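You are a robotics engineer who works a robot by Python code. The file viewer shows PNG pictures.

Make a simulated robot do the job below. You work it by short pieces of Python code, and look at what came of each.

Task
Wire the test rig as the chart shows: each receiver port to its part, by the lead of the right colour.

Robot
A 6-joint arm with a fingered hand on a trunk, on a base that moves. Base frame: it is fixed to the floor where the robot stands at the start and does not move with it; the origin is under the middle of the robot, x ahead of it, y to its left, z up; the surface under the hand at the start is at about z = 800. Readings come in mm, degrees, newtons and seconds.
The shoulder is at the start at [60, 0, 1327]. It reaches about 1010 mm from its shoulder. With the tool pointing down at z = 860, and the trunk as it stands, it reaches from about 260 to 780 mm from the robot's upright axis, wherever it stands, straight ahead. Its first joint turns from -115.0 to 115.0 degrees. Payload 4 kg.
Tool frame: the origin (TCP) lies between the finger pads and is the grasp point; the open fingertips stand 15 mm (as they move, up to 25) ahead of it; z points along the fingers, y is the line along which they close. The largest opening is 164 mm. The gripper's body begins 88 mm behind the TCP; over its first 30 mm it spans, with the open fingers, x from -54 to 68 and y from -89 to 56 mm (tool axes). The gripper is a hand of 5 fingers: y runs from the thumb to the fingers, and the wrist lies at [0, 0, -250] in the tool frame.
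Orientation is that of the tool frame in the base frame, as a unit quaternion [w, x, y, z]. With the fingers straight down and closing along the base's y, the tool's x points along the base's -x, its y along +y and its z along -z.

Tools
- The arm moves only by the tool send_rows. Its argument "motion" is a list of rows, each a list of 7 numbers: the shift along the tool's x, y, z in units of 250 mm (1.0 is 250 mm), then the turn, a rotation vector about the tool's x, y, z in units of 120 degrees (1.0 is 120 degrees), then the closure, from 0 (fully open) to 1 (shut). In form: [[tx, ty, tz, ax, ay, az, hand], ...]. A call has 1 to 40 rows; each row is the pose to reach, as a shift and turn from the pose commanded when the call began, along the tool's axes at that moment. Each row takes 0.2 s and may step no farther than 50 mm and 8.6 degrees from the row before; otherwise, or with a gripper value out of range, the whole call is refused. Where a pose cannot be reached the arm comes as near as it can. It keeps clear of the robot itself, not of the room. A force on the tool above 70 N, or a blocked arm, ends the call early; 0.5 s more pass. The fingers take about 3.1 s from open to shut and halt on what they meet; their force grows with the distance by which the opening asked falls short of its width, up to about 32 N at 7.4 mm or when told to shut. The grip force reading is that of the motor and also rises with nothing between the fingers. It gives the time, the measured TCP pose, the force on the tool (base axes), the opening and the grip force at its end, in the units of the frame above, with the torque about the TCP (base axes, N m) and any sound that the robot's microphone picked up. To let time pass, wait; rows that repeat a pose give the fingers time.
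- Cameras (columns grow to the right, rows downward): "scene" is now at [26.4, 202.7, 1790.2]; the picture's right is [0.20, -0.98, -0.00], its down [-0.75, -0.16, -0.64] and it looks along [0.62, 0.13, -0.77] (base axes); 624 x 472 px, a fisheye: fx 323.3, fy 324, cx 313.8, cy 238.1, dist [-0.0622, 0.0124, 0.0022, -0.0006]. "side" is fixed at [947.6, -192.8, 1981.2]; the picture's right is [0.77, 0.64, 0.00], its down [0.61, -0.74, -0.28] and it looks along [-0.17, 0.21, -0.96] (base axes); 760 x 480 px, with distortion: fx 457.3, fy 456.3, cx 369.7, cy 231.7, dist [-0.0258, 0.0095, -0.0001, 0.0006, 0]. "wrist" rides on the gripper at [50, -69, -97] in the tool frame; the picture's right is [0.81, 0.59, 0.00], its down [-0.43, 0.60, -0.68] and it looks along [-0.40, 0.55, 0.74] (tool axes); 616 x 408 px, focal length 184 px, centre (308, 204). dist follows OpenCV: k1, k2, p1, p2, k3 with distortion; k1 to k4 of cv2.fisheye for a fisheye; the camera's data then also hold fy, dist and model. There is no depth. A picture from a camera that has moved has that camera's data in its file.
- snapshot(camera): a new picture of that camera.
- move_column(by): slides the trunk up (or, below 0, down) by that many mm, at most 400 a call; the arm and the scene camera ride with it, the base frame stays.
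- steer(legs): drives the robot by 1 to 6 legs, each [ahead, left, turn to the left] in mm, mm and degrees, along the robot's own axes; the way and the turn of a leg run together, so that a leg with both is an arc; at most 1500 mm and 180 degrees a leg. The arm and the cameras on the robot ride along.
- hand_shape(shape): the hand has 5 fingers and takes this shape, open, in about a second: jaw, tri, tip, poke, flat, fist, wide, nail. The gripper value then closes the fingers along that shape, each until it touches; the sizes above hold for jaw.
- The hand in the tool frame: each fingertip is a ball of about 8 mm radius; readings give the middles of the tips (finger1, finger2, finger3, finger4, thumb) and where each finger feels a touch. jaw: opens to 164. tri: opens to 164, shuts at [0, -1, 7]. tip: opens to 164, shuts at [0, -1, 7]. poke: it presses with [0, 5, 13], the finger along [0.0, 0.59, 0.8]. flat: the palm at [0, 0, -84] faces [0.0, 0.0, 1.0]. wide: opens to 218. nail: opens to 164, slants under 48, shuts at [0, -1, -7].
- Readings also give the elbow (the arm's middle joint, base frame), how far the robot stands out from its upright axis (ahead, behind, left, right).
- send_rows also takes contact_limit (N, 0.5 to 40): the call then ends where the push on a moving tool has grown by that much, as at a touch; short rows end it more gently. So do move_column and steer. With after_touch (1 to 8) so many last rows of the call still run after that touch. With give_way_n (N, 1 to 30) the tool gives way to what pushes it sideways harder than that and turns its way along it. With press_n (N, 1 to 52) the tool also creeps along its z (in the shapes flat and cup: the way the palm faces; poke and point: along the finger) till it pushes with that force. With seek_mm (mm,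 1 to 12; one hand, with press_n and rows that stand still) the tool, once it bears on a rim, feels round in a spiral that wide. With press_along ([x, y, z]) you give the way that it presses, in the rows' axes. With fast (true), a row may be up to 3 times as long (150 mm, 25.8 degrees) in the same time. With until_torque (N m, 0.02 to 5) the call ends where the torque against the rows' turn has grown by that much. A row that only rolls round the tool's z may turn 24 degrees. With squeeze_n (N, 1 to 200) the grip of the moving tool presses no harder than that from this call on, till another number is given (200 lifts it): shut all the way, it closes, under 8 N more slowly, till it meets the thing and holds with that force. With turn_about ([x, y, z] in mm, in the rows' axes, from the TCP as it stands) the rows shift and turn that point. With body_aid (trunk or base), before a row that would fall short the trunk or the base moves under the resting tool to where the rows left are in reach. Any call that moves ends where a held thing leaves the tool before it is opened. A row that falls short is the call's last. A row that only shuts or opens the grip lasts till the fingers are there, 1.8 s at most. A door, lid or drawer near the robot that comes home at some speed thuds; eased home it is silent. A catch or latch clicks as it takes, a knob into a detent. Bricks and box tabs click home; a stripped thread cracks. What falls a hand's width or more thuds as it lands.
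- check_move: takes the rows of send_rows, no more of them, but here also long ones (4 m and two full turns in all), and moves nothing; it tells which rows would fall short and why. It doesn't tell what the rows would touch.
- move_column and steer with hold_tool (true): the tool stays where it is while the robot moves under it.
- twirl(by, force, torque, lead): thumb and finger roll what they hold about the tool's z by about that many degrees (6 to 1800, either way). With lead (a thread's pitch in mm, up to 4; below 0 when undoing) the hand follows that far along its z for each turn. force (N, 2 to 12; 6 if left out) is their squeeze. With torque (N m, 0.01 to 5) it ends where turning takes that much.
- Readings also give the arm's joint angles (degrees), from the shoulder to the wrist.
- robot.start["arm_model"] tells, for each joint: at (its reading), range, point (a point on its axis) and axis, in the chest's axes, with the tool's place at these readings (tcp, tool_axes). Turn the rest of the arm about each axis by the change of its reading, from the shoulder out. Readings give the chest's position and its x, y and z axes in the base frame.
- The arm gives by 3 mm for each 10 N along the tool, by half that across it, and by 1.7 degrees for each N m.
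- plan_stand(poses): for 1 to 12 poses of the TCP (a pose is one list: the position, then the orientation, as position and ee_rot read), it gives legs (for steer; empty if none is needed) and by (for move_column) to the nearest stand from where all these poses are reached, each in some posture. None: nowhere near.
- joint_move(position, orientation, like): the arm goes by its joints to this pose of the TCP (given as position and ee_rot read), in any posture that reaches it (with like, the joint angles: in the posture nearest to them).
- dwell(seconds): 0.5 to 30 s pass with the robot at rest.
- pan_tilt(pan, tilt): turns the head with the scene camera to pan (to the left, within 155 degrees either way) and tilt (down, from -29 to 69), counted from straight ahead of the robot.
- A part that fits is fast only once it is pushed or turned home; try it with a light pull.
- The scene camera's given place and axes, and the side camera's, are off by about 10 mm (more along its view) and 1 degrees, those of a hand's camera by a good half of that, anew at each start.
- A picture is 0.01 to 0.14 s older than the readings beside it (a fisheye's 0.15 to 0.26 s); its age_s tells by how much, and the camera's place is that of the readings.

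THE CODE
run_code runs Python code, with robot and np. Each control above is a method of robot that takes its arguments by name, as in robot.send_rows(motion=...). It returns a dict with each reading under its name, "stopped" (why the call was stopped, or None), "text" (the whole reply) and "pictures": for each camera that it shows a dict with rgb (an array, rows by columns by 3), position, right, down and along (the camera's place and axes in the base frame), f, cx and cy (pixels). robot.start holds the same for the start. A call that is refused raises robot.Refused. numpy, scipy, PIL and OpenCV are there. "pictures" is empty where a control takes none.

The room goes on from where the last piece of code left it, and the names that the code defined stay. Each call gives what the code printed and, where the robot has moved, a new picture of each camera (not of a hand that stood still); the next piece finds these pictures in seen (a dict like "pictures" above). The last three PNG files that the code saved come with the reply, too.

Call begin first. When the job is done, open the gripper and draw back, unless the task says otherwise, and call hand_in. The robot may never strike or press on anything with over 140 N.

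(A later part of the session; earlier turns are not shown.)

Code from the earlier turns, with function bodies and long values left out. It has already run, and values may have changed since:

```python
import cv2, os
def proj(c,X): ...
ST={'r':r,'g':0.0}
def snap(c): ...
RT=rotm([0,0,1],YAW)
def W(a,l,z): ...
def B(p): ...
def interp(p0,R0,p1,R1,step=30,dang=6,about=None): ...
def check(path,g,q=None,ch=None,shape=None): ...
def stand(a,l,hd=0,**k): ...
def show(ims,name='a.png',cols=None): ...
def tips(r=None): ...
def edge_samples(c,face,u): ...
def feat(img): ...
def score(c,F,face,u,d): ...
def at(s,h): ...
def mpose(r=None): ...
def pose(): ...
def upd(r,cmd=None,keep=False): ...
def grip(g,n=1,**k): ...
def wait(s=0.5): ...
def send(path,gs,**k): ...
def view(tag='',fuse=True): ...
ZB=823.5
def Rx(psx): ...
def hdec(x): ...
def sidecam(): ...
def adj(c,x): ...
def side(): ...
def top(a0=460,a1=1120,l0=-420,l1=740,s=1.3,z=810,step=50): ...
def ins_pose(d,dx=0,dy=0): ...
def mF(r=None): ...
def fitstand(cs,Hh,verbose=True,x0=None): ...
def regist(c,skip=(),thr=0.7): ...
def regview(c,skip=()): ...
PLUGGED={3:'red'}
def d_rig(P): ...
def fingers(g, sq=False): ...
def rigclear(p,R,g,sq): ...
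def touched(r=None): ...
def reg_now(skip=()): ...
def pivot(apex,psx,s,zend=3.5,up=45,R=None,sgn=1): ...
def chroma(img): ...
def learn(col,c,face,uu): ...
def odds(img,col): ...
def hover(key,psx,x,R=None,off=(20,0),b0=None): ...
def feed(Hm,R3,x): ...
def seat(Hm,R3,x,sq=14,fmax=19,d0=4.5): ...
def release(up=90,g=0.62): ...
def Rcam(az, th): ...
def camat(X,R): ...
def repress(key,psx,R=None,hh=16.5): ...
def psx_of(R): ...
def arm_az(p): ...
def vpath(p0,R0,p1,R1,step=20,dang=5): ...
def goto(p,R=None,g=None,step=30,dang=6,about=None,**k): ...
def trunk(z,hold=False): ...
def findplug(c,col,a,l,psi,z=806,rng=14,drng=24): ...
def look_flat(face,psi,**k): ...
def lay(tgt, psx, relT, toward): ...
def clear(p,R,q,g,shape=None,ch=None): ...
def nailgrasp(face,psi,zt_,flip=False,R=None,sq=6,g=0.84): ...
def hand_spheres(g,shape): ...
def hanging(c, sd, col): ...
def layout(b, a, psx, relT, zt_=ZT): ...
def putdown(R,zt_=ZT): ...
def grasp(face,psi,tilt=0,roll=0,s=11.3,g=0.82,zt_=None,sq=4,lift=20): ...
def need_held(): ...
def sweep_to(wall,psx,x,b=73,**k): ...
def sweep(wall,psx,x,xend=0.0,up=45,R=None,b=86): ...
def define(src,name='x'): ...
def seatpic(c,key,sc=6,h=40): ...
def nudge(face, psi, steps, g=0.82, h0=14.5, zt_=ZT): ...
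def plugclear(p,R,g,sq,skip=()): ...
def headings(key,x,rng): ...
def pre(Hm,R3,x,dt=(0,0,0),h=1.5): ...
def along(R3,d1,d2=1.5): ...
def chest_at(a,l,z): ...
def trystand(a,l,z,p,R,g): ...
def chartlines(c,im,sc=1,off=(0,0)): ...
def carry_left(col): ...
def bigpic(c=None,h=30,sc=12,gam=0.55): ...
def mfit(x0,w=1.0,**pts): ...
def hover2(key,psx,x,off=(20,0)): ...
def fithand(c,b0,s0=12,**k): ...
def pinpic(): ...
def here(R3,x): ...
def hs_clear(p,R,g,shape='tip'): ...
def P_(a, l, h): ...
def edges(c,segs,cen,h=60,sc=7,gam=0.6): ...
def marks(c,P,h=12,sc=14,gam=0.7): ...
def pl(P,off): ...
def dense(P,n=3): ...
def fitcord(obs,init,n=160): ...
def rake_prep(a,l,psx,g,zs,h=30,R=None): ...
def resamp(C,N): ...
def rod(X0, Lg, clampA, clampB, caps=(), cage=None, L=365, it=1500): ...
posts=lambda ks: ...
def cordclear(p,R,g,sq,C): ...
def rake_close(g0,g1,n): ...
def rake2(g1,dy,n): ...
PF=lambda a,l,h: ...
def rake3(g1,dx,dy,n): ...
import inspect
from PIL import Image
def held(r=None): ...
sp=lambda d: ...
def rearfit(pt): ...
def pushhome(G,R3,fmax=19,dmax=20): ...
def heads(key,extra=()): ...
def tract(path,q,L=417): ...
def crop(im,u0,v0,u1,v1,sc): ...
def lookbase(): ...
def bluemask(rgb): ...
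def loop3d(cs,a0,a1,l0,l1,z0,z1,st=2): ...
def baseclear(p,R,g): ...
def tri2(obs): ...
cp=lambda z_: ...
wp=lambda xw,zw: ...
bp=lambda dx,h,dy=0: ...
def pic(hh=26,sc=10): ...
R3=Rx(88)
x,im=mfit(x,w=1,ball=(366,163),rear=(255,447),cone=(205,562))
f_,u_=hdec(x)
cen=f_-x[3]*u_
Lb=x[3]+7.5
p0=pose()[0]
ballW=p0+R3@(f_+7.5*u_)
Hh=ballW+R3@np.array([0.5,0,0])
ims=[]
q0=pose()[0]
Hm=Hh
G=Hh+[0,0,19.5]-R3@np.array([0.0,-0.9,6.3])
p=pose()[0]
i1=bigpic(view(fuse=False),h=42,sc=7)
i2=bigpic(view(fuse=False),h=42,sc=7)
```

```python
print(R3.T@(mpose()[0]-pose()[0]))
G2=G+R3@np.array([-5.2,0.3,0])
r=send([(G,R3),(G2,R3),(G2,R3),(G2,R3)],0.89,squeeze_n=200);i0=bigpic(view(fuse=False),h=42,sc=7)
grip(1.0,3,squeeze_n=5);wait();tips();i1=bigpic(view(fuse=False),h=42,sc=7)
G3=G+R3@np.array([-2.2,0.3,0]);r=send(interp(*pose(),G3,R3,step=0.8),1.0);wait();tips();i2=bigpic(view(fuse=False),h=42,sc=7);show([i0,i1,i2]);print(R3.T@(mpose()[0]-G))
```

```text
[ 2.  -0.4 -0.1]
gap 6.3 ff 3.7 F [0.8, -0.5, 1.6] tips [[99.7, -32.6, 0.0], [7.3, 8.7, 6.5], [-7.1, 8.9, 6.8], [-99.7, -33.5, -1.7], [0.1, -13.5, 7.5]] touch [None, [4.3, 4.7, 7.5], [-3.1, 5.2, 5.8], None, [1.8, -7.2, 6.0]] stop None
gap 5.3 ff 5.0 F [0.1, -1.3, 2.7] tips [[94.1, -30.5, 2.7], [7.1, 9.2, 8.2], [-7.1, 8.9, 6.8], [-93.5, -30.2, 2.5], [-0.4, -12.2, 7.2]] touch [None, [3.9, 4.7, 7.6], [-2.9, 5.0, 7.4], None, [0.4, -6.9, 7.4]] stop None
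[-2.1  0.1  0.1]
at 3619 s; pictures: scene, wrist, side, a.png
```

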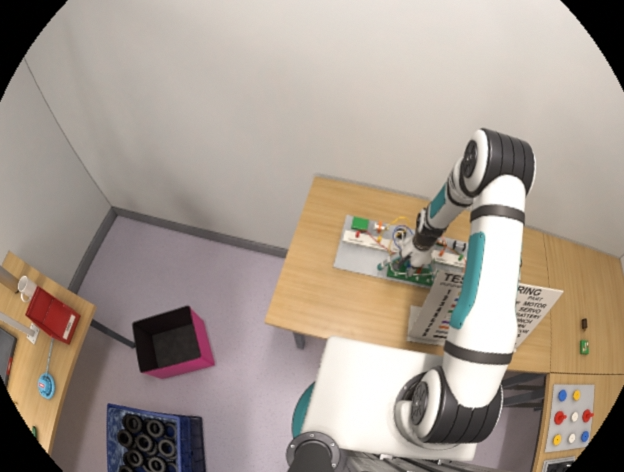

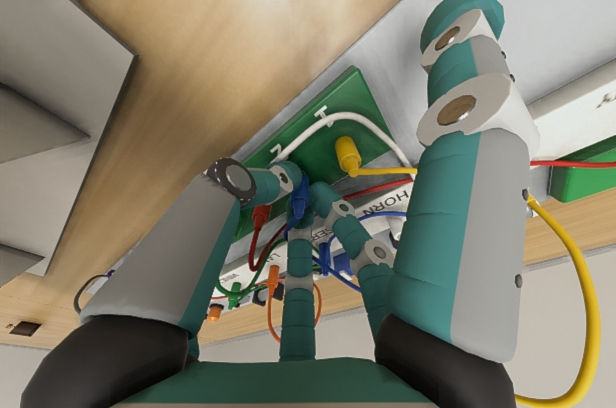

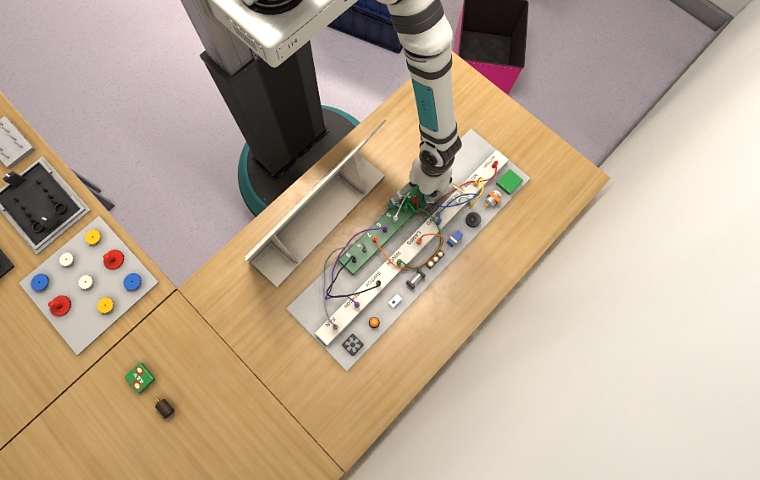

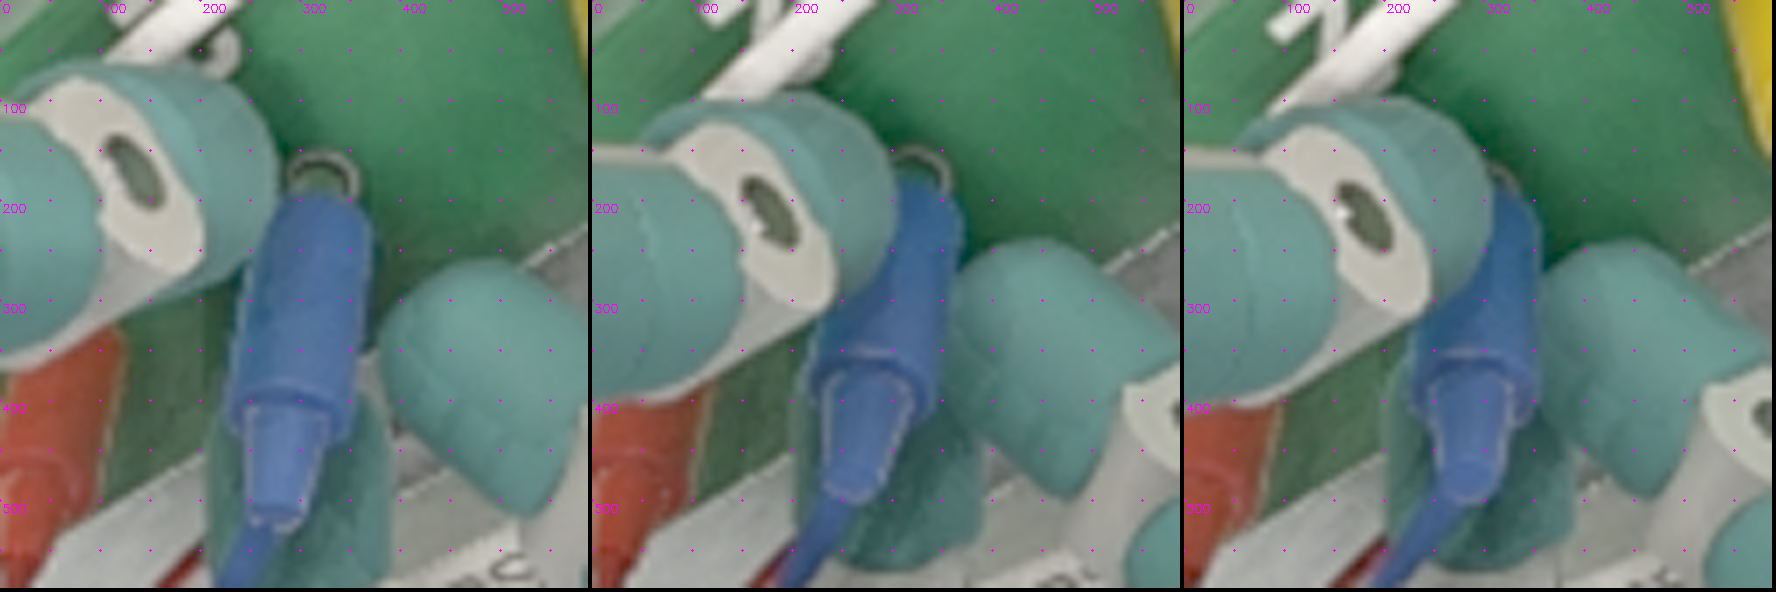

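```python
G3=G+R3@np.array([-2.2,0.0,-0.8]);send(interp(*pose(),G3,R3,step=0.8),1.0)
pushhome(G3,R3);tips();show([bigpic(view(fuse=False),h=42,sc=7)])
```

```text
gap 5.2 ff 10.1 F [-0.5, 0.1, 1.5] tips [[93.1, -29.4, 4.0], [5.8, 8.4, 7.1], [-6.9, 8.7, 7.1], [-89.6, -29.1, 4.2], [0.9, -11.4, 6.9]] touch [None, [3.9, 5.1, 6.4], [-3.1, 4.6, 7.1], None, [-0.4, -6.9, 7.0]] stop None
  d 1.5 sank 0.3 F [-0.6 -0.4  2. ] gap 5.3 
  d 3.0 sank 2.0 F [-0.2 -1.2  5.1] gap 5.2 
  d 4.5 sank 3.5 F [-1.1  0.1  6.3] gap 5.2 
  d 6.0 sank 3.7 F [-1.  -0.9  7. ] gap 5.2 
  d 7.5 sank 4.3 F [-2.1 -0.1 10.3] gap 5.3 
  d 9.0 sank 8.2 F [-0.8 -1.5  6.4] gap 5.4 
  d 10.5 sank 7.4 F [-1.   0.3  9.6] gap 5.3 
  d 12.0 sank 7.8 F [-0.9  0.1 12.9] gap 5.3 
  d 13.5 sank 9.6 F [-1.9  1.  16.6] gap 5.7 
  d 15.0 sank 9.9 F [-3.6  0.9 18.8] gap 5.9 
  d 16.5 sank 9.3 F [-3.2  0.5 23.5] gap 6.0 
unloaded sank 7.0 [-0.3  1.   0.2]
gap 5.5 ff 10.3 F [-0.1, 0.6, 0.2] tips [[93.1, -29.4, 4.0], [6.1, 8.7, 7.6], [-5.6, 8.5, 6.5], [-89.2, -29.1, 5.0], [0.9, -11.4, 6.9]] touch [None, [4.3, 3.5, 8.3], [-2.9, 4.0, 5.7], None, [1.1, -6.9, 6.7]] stop None
at 3636 s; pictures: scene, wrist, side, a.png
```

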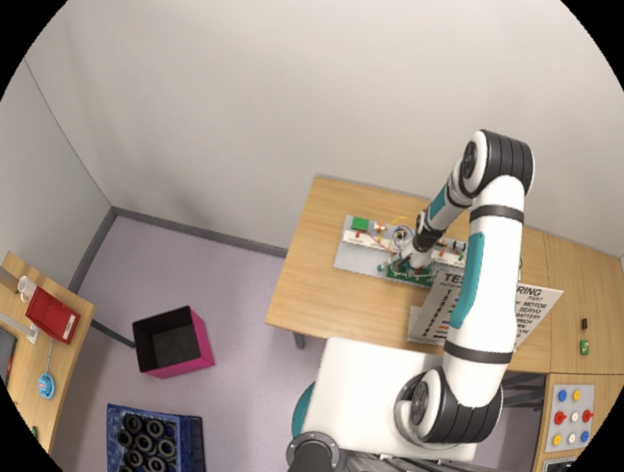

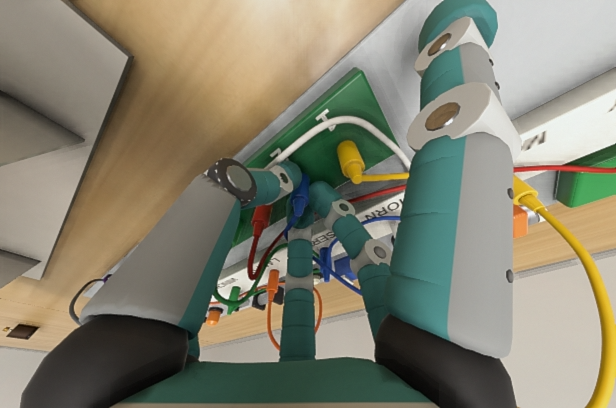

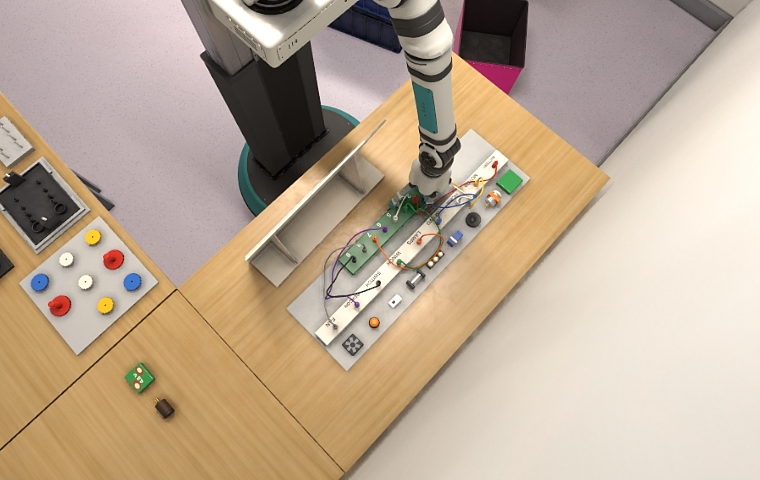

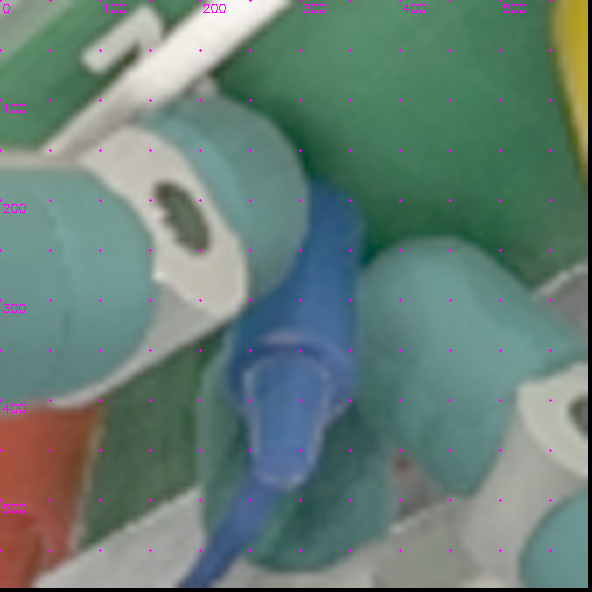

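```python
PLUGGED[2]='blue'
c=release(up=50,g=0.78);wait();c2=view()
p=pose()[0];r=goto(p+[0,0,70],R3,step=8,contact_limit=2.5);wait();c3=view();print(mF())
show(seatpic(c,2)+[seatpic(c2,2)[1]]+[c2['rgb'],c3['rgb']],cols=3)
```

```text
[ 0.1 -0.2  0.2]
at 3646 s; pictures: scene, wrist, side, a.png
```

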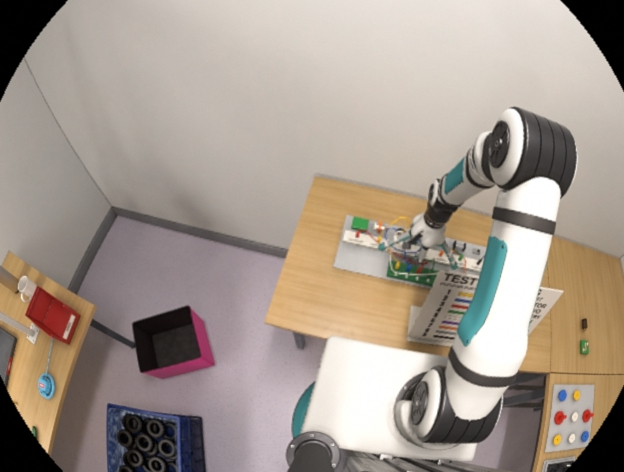

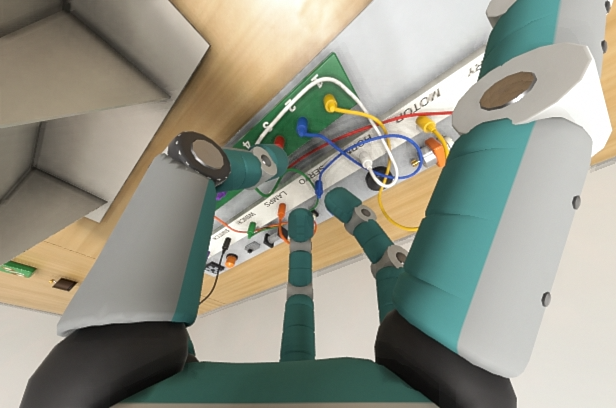

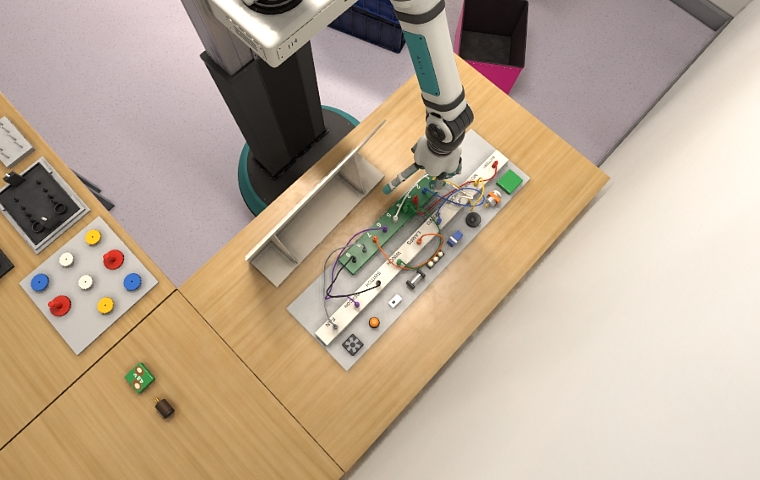

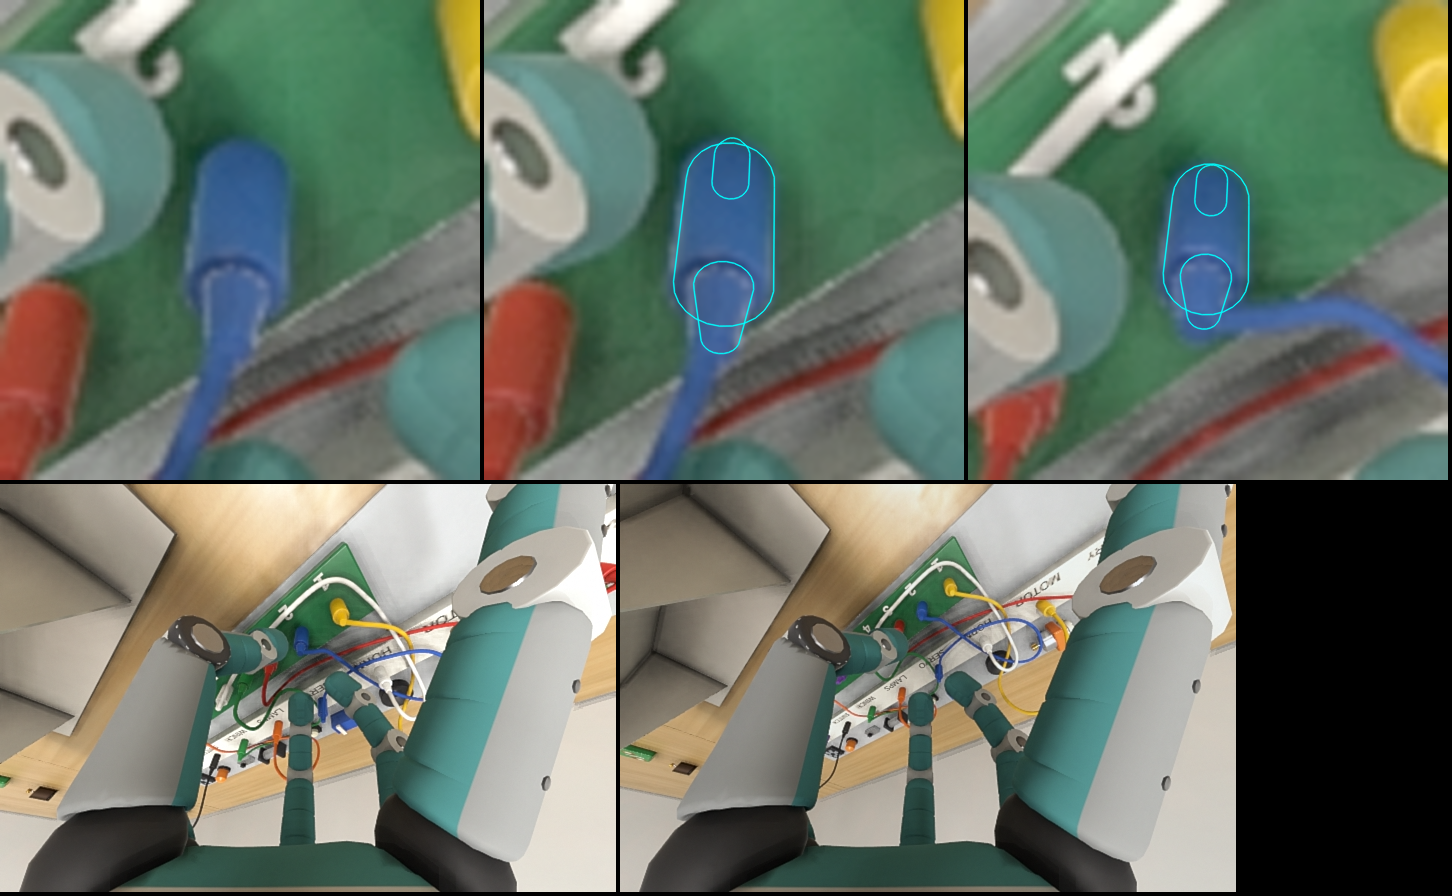

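```python
p=pose()[0];goto(np.r_[p[:2],1010],R3,step=12,contact_limit=3)
RV=Rcam(0,32);print(psx_of(RV))
VW=[]
goto(W(745,470,1000),RV,step=20,dang=5,g=0.6)
for l_ in (480,390,300,210):
    goto(W(745,l_,ZB+148),RV,step=20);wait();VW.append(view())
print([B(c_['position']).round() for c_ in VW])
show([cv2.resize(c_['rgb'][:200,130:480],None,fx=2.6,fy=2.6,interpolation=cv2.INTER_CUBIC) for c_ in VW],cols=2)
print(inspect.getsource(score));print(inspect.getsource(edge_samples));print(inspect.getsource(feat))
```

```text
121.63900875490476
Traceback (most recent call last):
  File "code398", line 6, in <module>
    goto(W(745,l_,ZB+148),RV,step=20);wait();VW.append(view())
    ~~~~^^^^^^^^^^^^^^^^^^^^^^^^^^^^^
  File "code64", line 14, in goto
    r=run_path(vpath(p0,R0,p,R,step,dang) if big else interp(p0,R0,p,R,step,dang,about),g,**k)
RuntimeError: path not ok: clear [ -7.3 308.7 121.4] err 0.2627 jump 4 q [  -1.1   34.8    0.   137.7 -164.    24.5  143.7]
at 3654 s; pictures: scene, wrist, side
```

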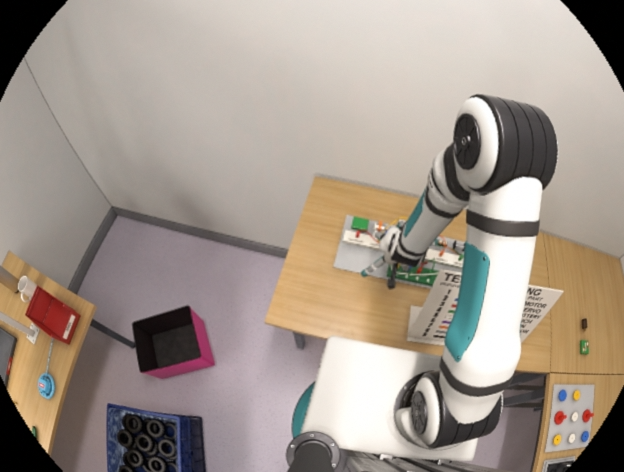

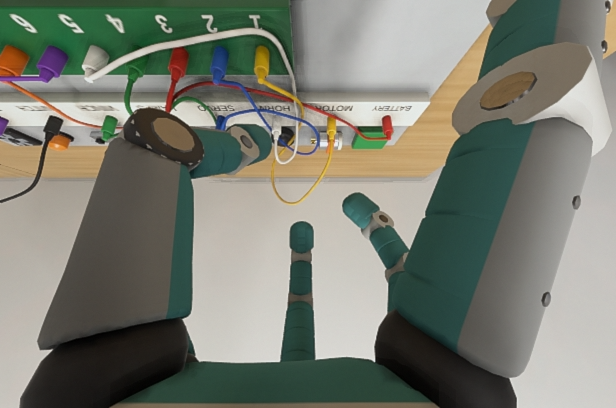

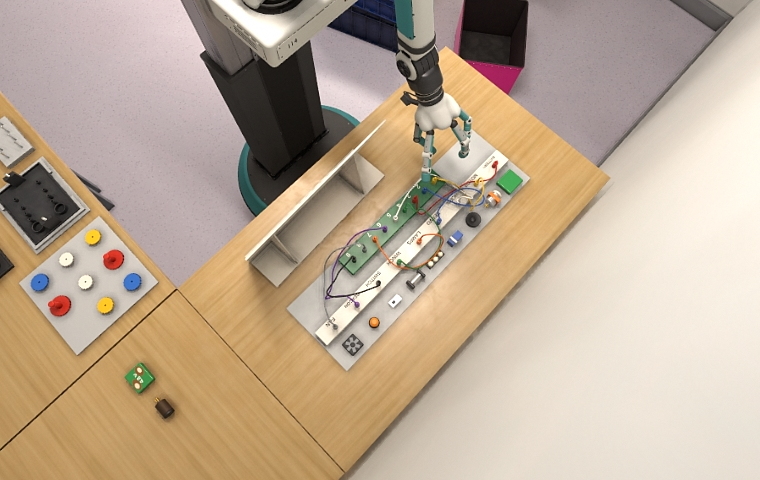

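```python
def rowview(c,a,l0,l1,z0=812,z1=872,s=5):
    Ls=l1-(np.arange(int((l1-l0)*s))+0.5)/s;Zs=z1-(np.arange(int((z1-z0)*s))+0.5)/s
    L_,Z_=np.meshgrid(Ls,Zs);X=np.c_[np.full(L_.size,a),L_.ravel(),Z_.ravel()]@RT.T
    uv=proj(c,X).astype(np.float32).reshape(L_.shape+(2,));im=cv2.remap(c['rgb'],uv[...,0],uv[...,1],cv2.INTER_CUBIC)
    im=np.clip(255*(im/255.)**0.75,0,255).astype(np.uint8)
    for z in (ZB,ZB+24,ZB+34): im[int((z1-z)*s),::4]=(255,0,255)
    return im
RV2=Rcam(0,12)
goto(W(770,390,1000),RV2,step=15,dang=4,g=0.5)
for a_,l_ in ((780,300),(780,220)):
    goto(W(a_,l_,ZB+140),RV2,step=20);wait();VW.append(view())
print([B(c_['position']).round() for c_ in VW])
show([rowview(VW[1],755.5,170,380),rowview(VW[2],755.5,170,380),rowview(VW[3],755.5,100,310),rowview(VW[0],841.6,320,530),rowview(VW[2],841.6,180,390),rowview(VW[3],841.6,100,310)],cols=1)
```

```text
Traceback (most recent call last):
  File "code399", line 9, in <module>
    goto(W(770,390,1000),RV2,step=15,dang=4,g=0.5)
    ~~~~^^^^^^^^^^^^^^^^^^^^^^^^^^^^^^^^^^^^^^^^^^
  File "code64", line 14, in goto
    r=run_path(vpath(p0,R0,p,R,step,dang) if big else interp(p0,R0,p,R,step,dang,about),g,**k)
RuntimeError: path not ok: clear [ 70.5 267.2 131.5] err 0.0002 jump 67 q [-12.3  32.9   0.  119.8  -9.4  15.7 -14.5]
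at 3654 s; pictures: none, as the robot has not moved
```

```python
print(ST['r']['joint angles'])
goto(W(745,480,1000),RV,step=20);print(ST['r']['joint angles'])
goto(W(770,480,1010),RV2,step=10,dang=3,g=0.5);print(ST['r']['joint angles'])
RV2=Rcam(0,8)
goto(W(780,390,1000),RV2,step=15,dang=3)
for a_,l_ in ((790,300),(790,220)):
    goto(W(a_,l_,ZB+140),RV2,step=20);wait();VW.append(view())
print([B(c_['position']).round() for c_ in VW])
show([rowview(VW[1],755.5,170,380),rowview(VW[2],755.5,170,380),rowview(VW[3],755.5,100,310),rowview(VW[0],841.6,320,530),rowview(VW[2],841.6,180,390),rowview(VW[3],841.6,100,310)],cols=1)
```

```text
[-16.0, 35.1, 0.0, 135.4, -158.8, 23.2, 138.3]
[-29.6, 32.5, 0.0, 130.7, -126.7, 19.2, 118.3]
[-23.3, 34.1, 0.0, 114.7, -14.1, 20.8, 0.3]
[array([ 628.,  484., 1008.]), array([ 628.,  394., 1009.]), array([ 699.,  305., 1044.]), array([ 699.,  226., 1045.])]
at 3663 s; pictures: scene, wrist, side, a.png
```

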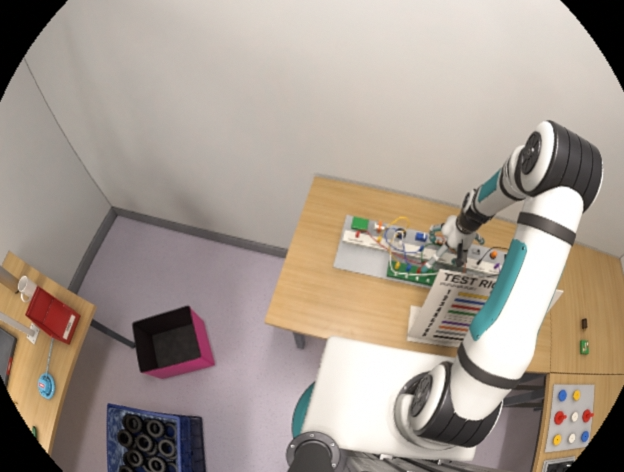

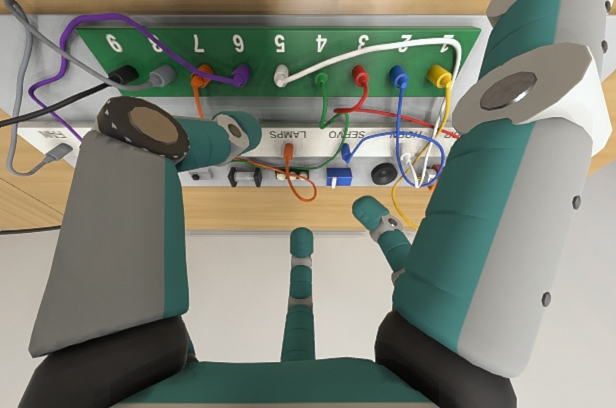

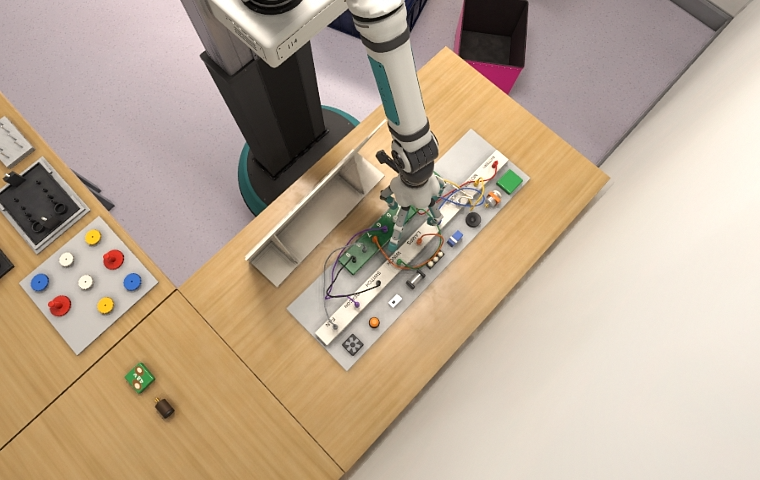

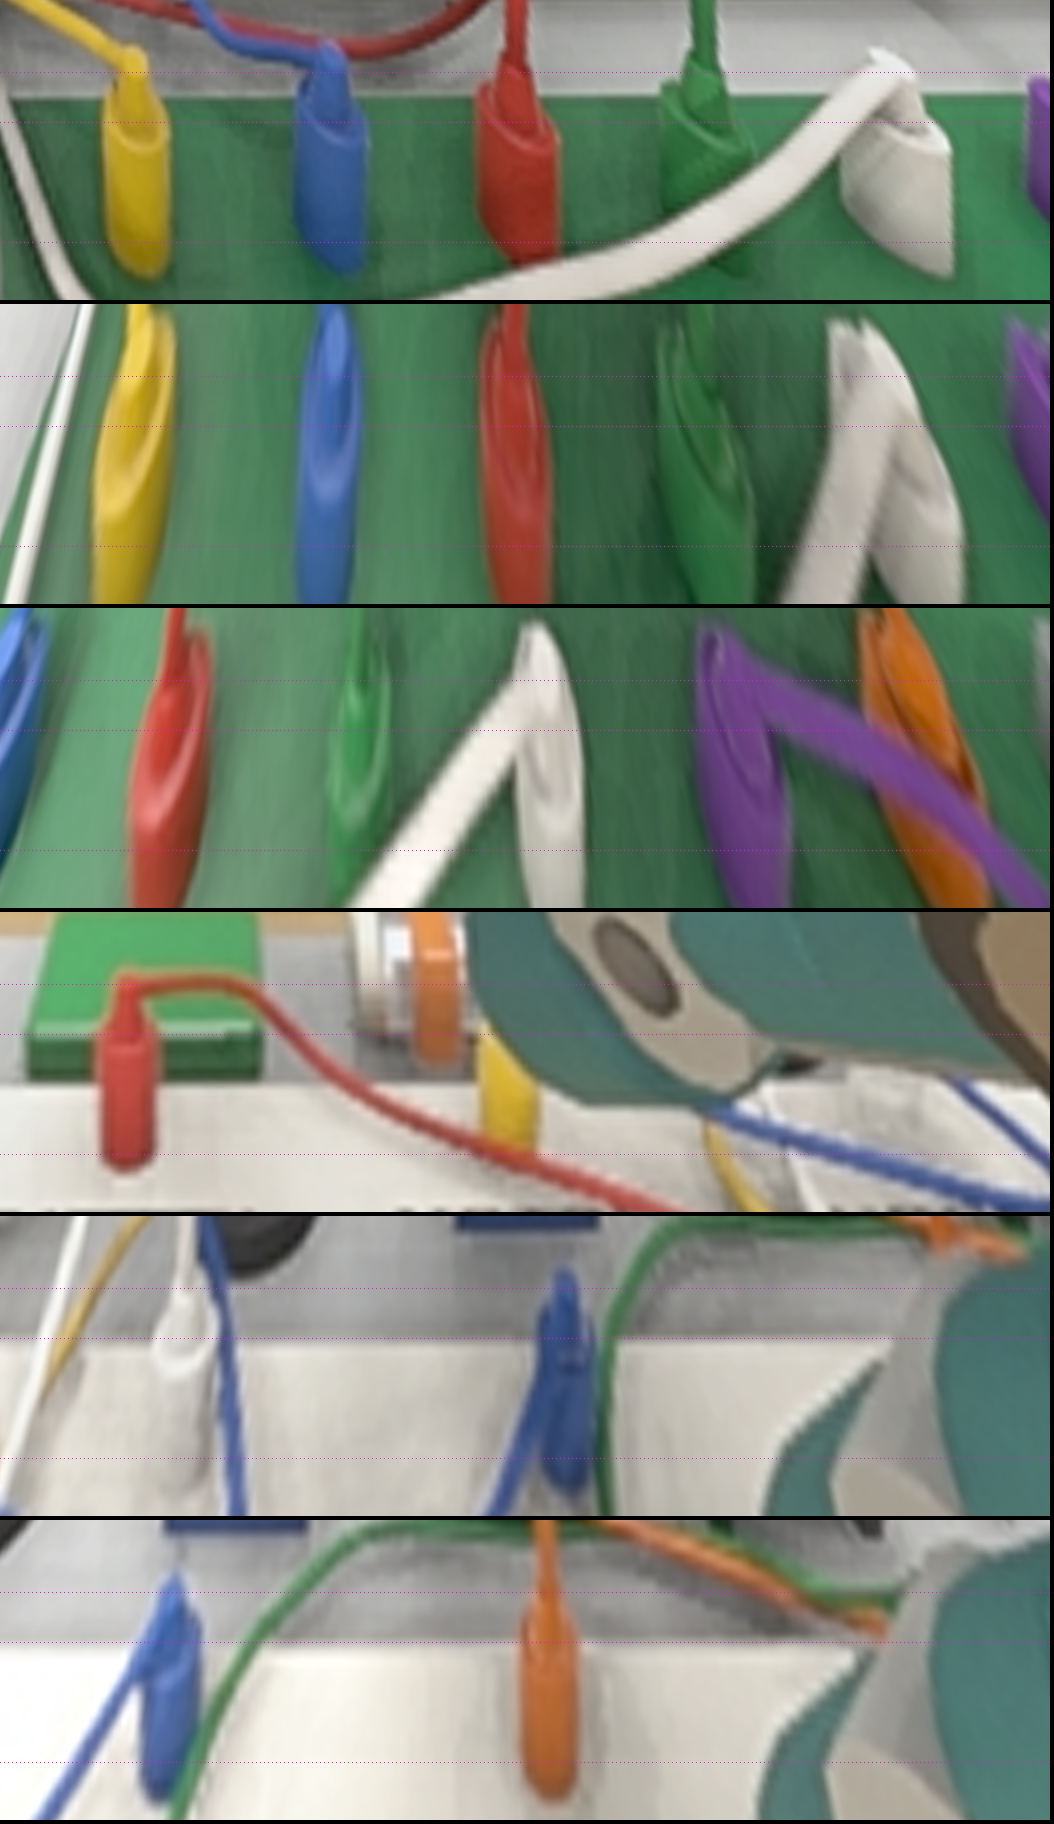

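```python
goto(W(780,230,1040),RV2,step=20,g=0.3)
stand(235,60);print(B(mpose()[0]))
RV3=Rcam(0,6);VR=[]
for a_,l_ in ((735,-70),(735,20),(735,110),(735,190)):
    pth=interp(*pose(),W(a_,l_,ZB+175),RV3,20,4);print(check(pth,0.3)[:3])
    goto(W(a_,l_,ZB+175),RV3,step=20,dang=4);wait();VR.append(view())
print([B(c_['position']).round() for c_ in VR])
show([c_['rgb'][60:260,100:500] for c_ in VR],cols=2)
```

```text
stand [229.2  60.1] 0.20000000000000018 None
[ 785.    -1.2 1037.9]
(array([-18. , 250.2, 178. ]), np.float64(4.362395943398509e-06), np.float64(2.4137067270978747))
Traceback (most recent call last):
  File "code401", line 6, in <module>
    goto(W(a_,l_,ZB+175),RV3,step=20,dang=4);wait();VR.append(view())
    ~~~~^^^^^^^^^^^^^^^^^^^^^^^^^^^^^^^^^^^^
  File "code64", line 14, in goto
    r=run_path(vpath(p0,R0,p,R,step,dang) if big else interp(p0,R0,p,R,step,dang,about),g,**k)
RuntimeError: path not ok: clear [-18.  250.2 178. ] err 0.0000 jump 2 q [ 17.7  31.8   0.  121.1   4.9  21.4 -57.7]
at 3666 s; pictures: scene, wrist, side
```

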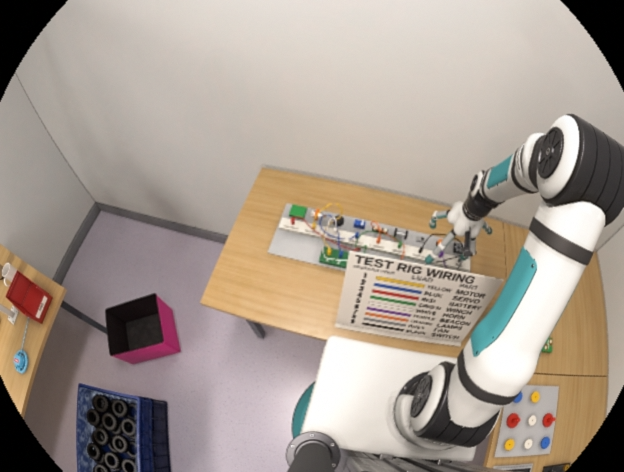

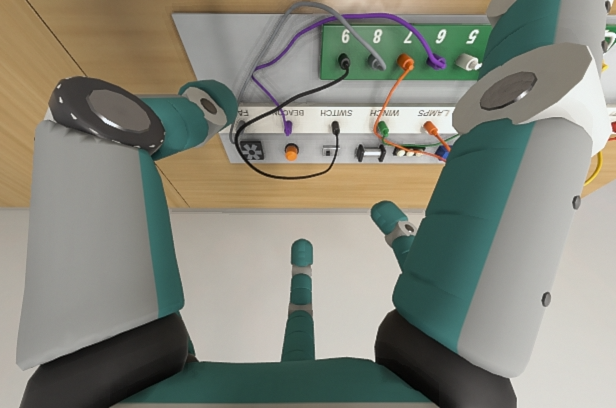

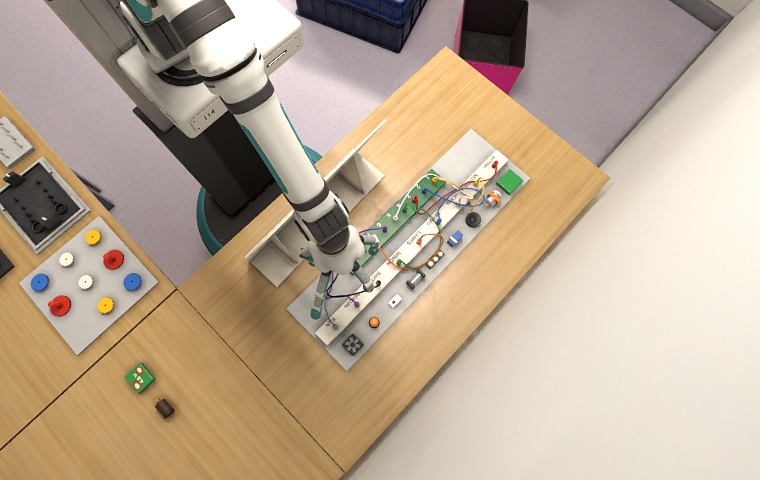

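```python
VR=[]
for a_,l_ in ((775,-90),(775,10),(775,100)):
    goto(W(a_,l_,ZB+160),RV3,step=20,dang=4);wait();VR.append(view())
goto(W(820,100,ZB+215),RV3,step=20)
RV4=Rcam(180,12);print(psx_of(RV4))
goto(W(850,90,ZB+215),RV4,step=20,dang=7)
VF=[]
for a_,l_ in ((850,60),(850,150)):
    goto(W(a_,l_,ZB+165),RV4,step=20,dang=4);wait();VF.append(view())
print([B(c_['position']).round() for c_ in VR+VF])
show([rowview(VR[0],841.6,-130,80),rowview(VR[1],841.6,-55,155),rowview(VR[2],841.6,20,230),rowview(VF[0],755.5,20,230),rowview(VF[1],755.5,60,270)],cols=1)
```

```text
Traceback (most recent call last):
  File "code402", line 3, in <module>
    goto(W(a_,l_,ZB+160),RV3,step=20,dang=4);wait();VR.append(view())
    ~~~~^^^^^^^^^^^^^^^^^^^^^^^^^^^^^^^^^^^^
  File "code64", line 14, in goto
    r=run_path(vpath(p0,R0,p,R,step,dang) if big else interp(p0,R0,p,R,step,dang,about),g,**k)
RuntimeError: path not ok: clear [  0.5 241.9 163. ] err 0.0000 jump 2 q [ 18.6  38.    0.  112.3   4.6  24.1 -58.2]
at 3666 s; pictures: none, as the robot has not moved
```

```python
grip(0.55,2)
VR=[]
for a_,l_ in ((792,-90),(792,10),(792,100)):
    goto(W(a_,l_,ZB+160),RV3,step=20,dang=4);wait();VR.append(view())
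goto(W(830,100,ZB+225),RV3,step=20)
RV4=Rcam(180,12);print(psx_of(RV4))
goto(W(850,90,ZB+225),RV4,step=20,dang=7)
VF=[]
for a_,l_ in ((850,60),(850,150)):
    goto(W(a_,l_,ZB+165),RV4,step=20,dang=4);wait();VF.append(view())
print([B(c_['position']).round() for c_ in VR+VF])
show([rowview(VR[0],841.6,-130,80),rowview(VR[1],841.6,-55,155),rowview(VR[2],841.6,20,230),rowview(VF[0],755.5,20,230),rowview(VF[1],755.5,60,270)],cols=1)
```

```text
-54.59989259854577
[array([ 704.,  -85., 1068.]), array([ 705.,   16., 1068.]), array([ 704.,  106., 1068.]), array([ 946.,   51., 1060.]), array([ 947.,  145., 1064.])]
at 3686 s; pictures: scene, wrist, side, a.png
```

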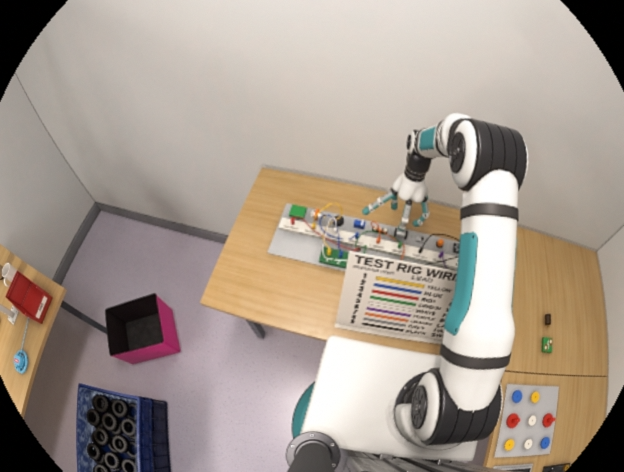

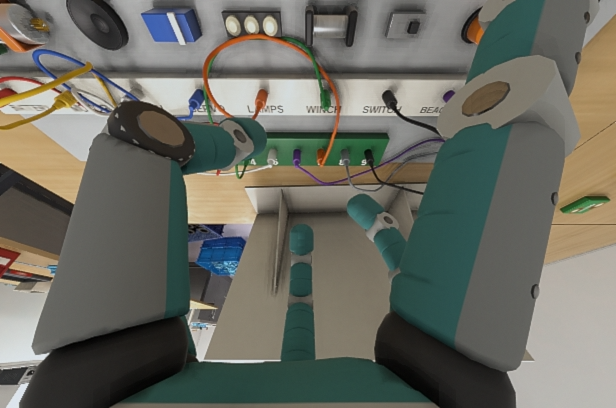

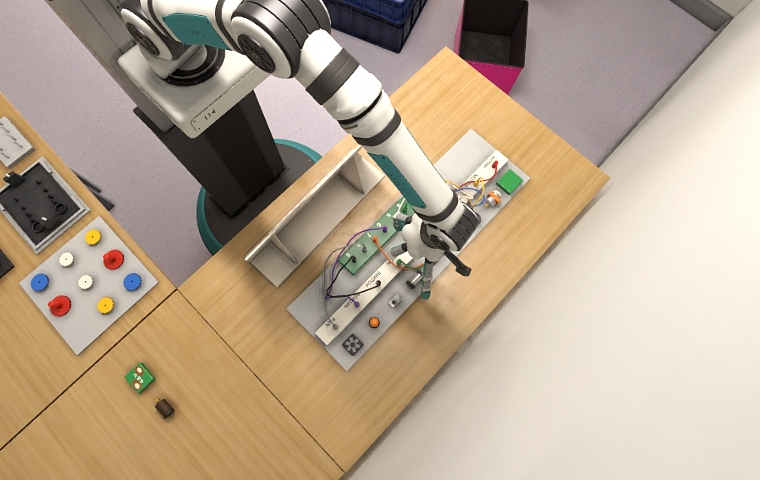

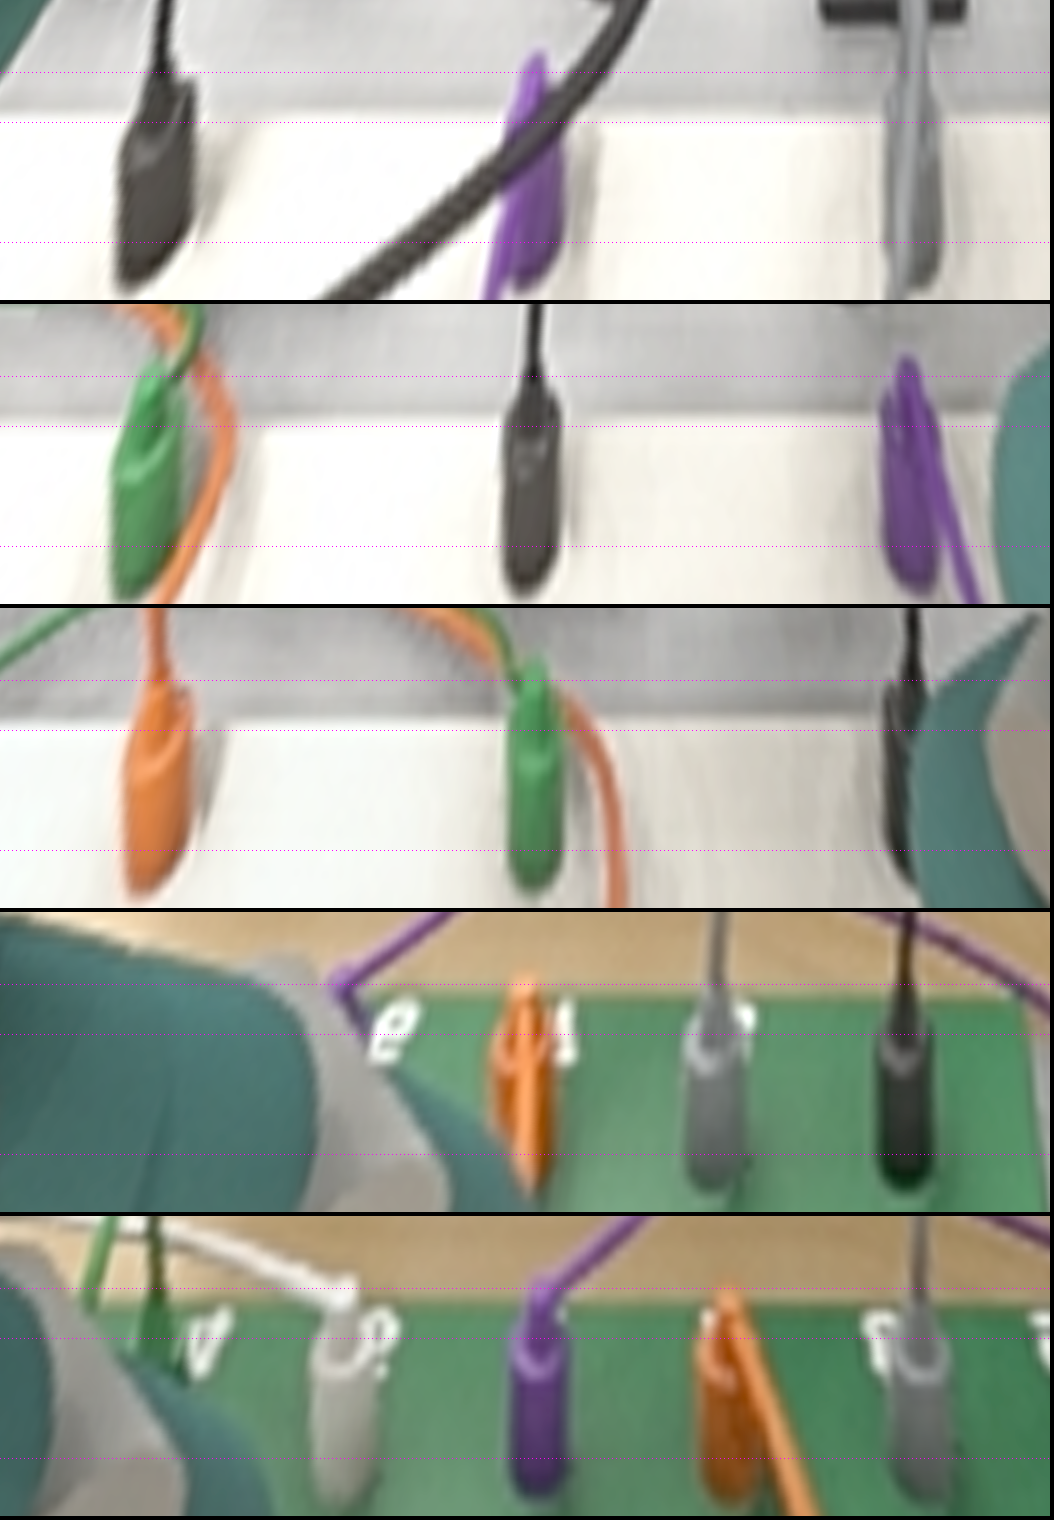

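```python
goto(W(850,170,1120),RV4,step=20)
goto(W(800,380,1160),Rx(90),step=25,dang=7,g=0.0)
goto(W(640,480,1170),Rx(90),step=25)
stand(40,100);upd(robot.pan_tilt(pan=0,tilt=50),keep=True);wait(2)
sc_=snap('scene');print(B(mpose()[0]),ST['r']['finger_gap'],mF())
show([rowview(VW[1],841.6,320,530),top(640,960,-190,590,s=2.2,z=835,step=None)],cols=1)
Image.fromarray(crop(sc_['rgb'],270,170,470,330,5)).save('b.png')
```

```text
stand [38.7 96.2] 0.7000000000000002 None
[ 449.6  522.1 1169.6] 163.0 [-0.  -0.1  0.1]
at 3700 s; pictures: scene, wrist, side, a.png, b.png
```

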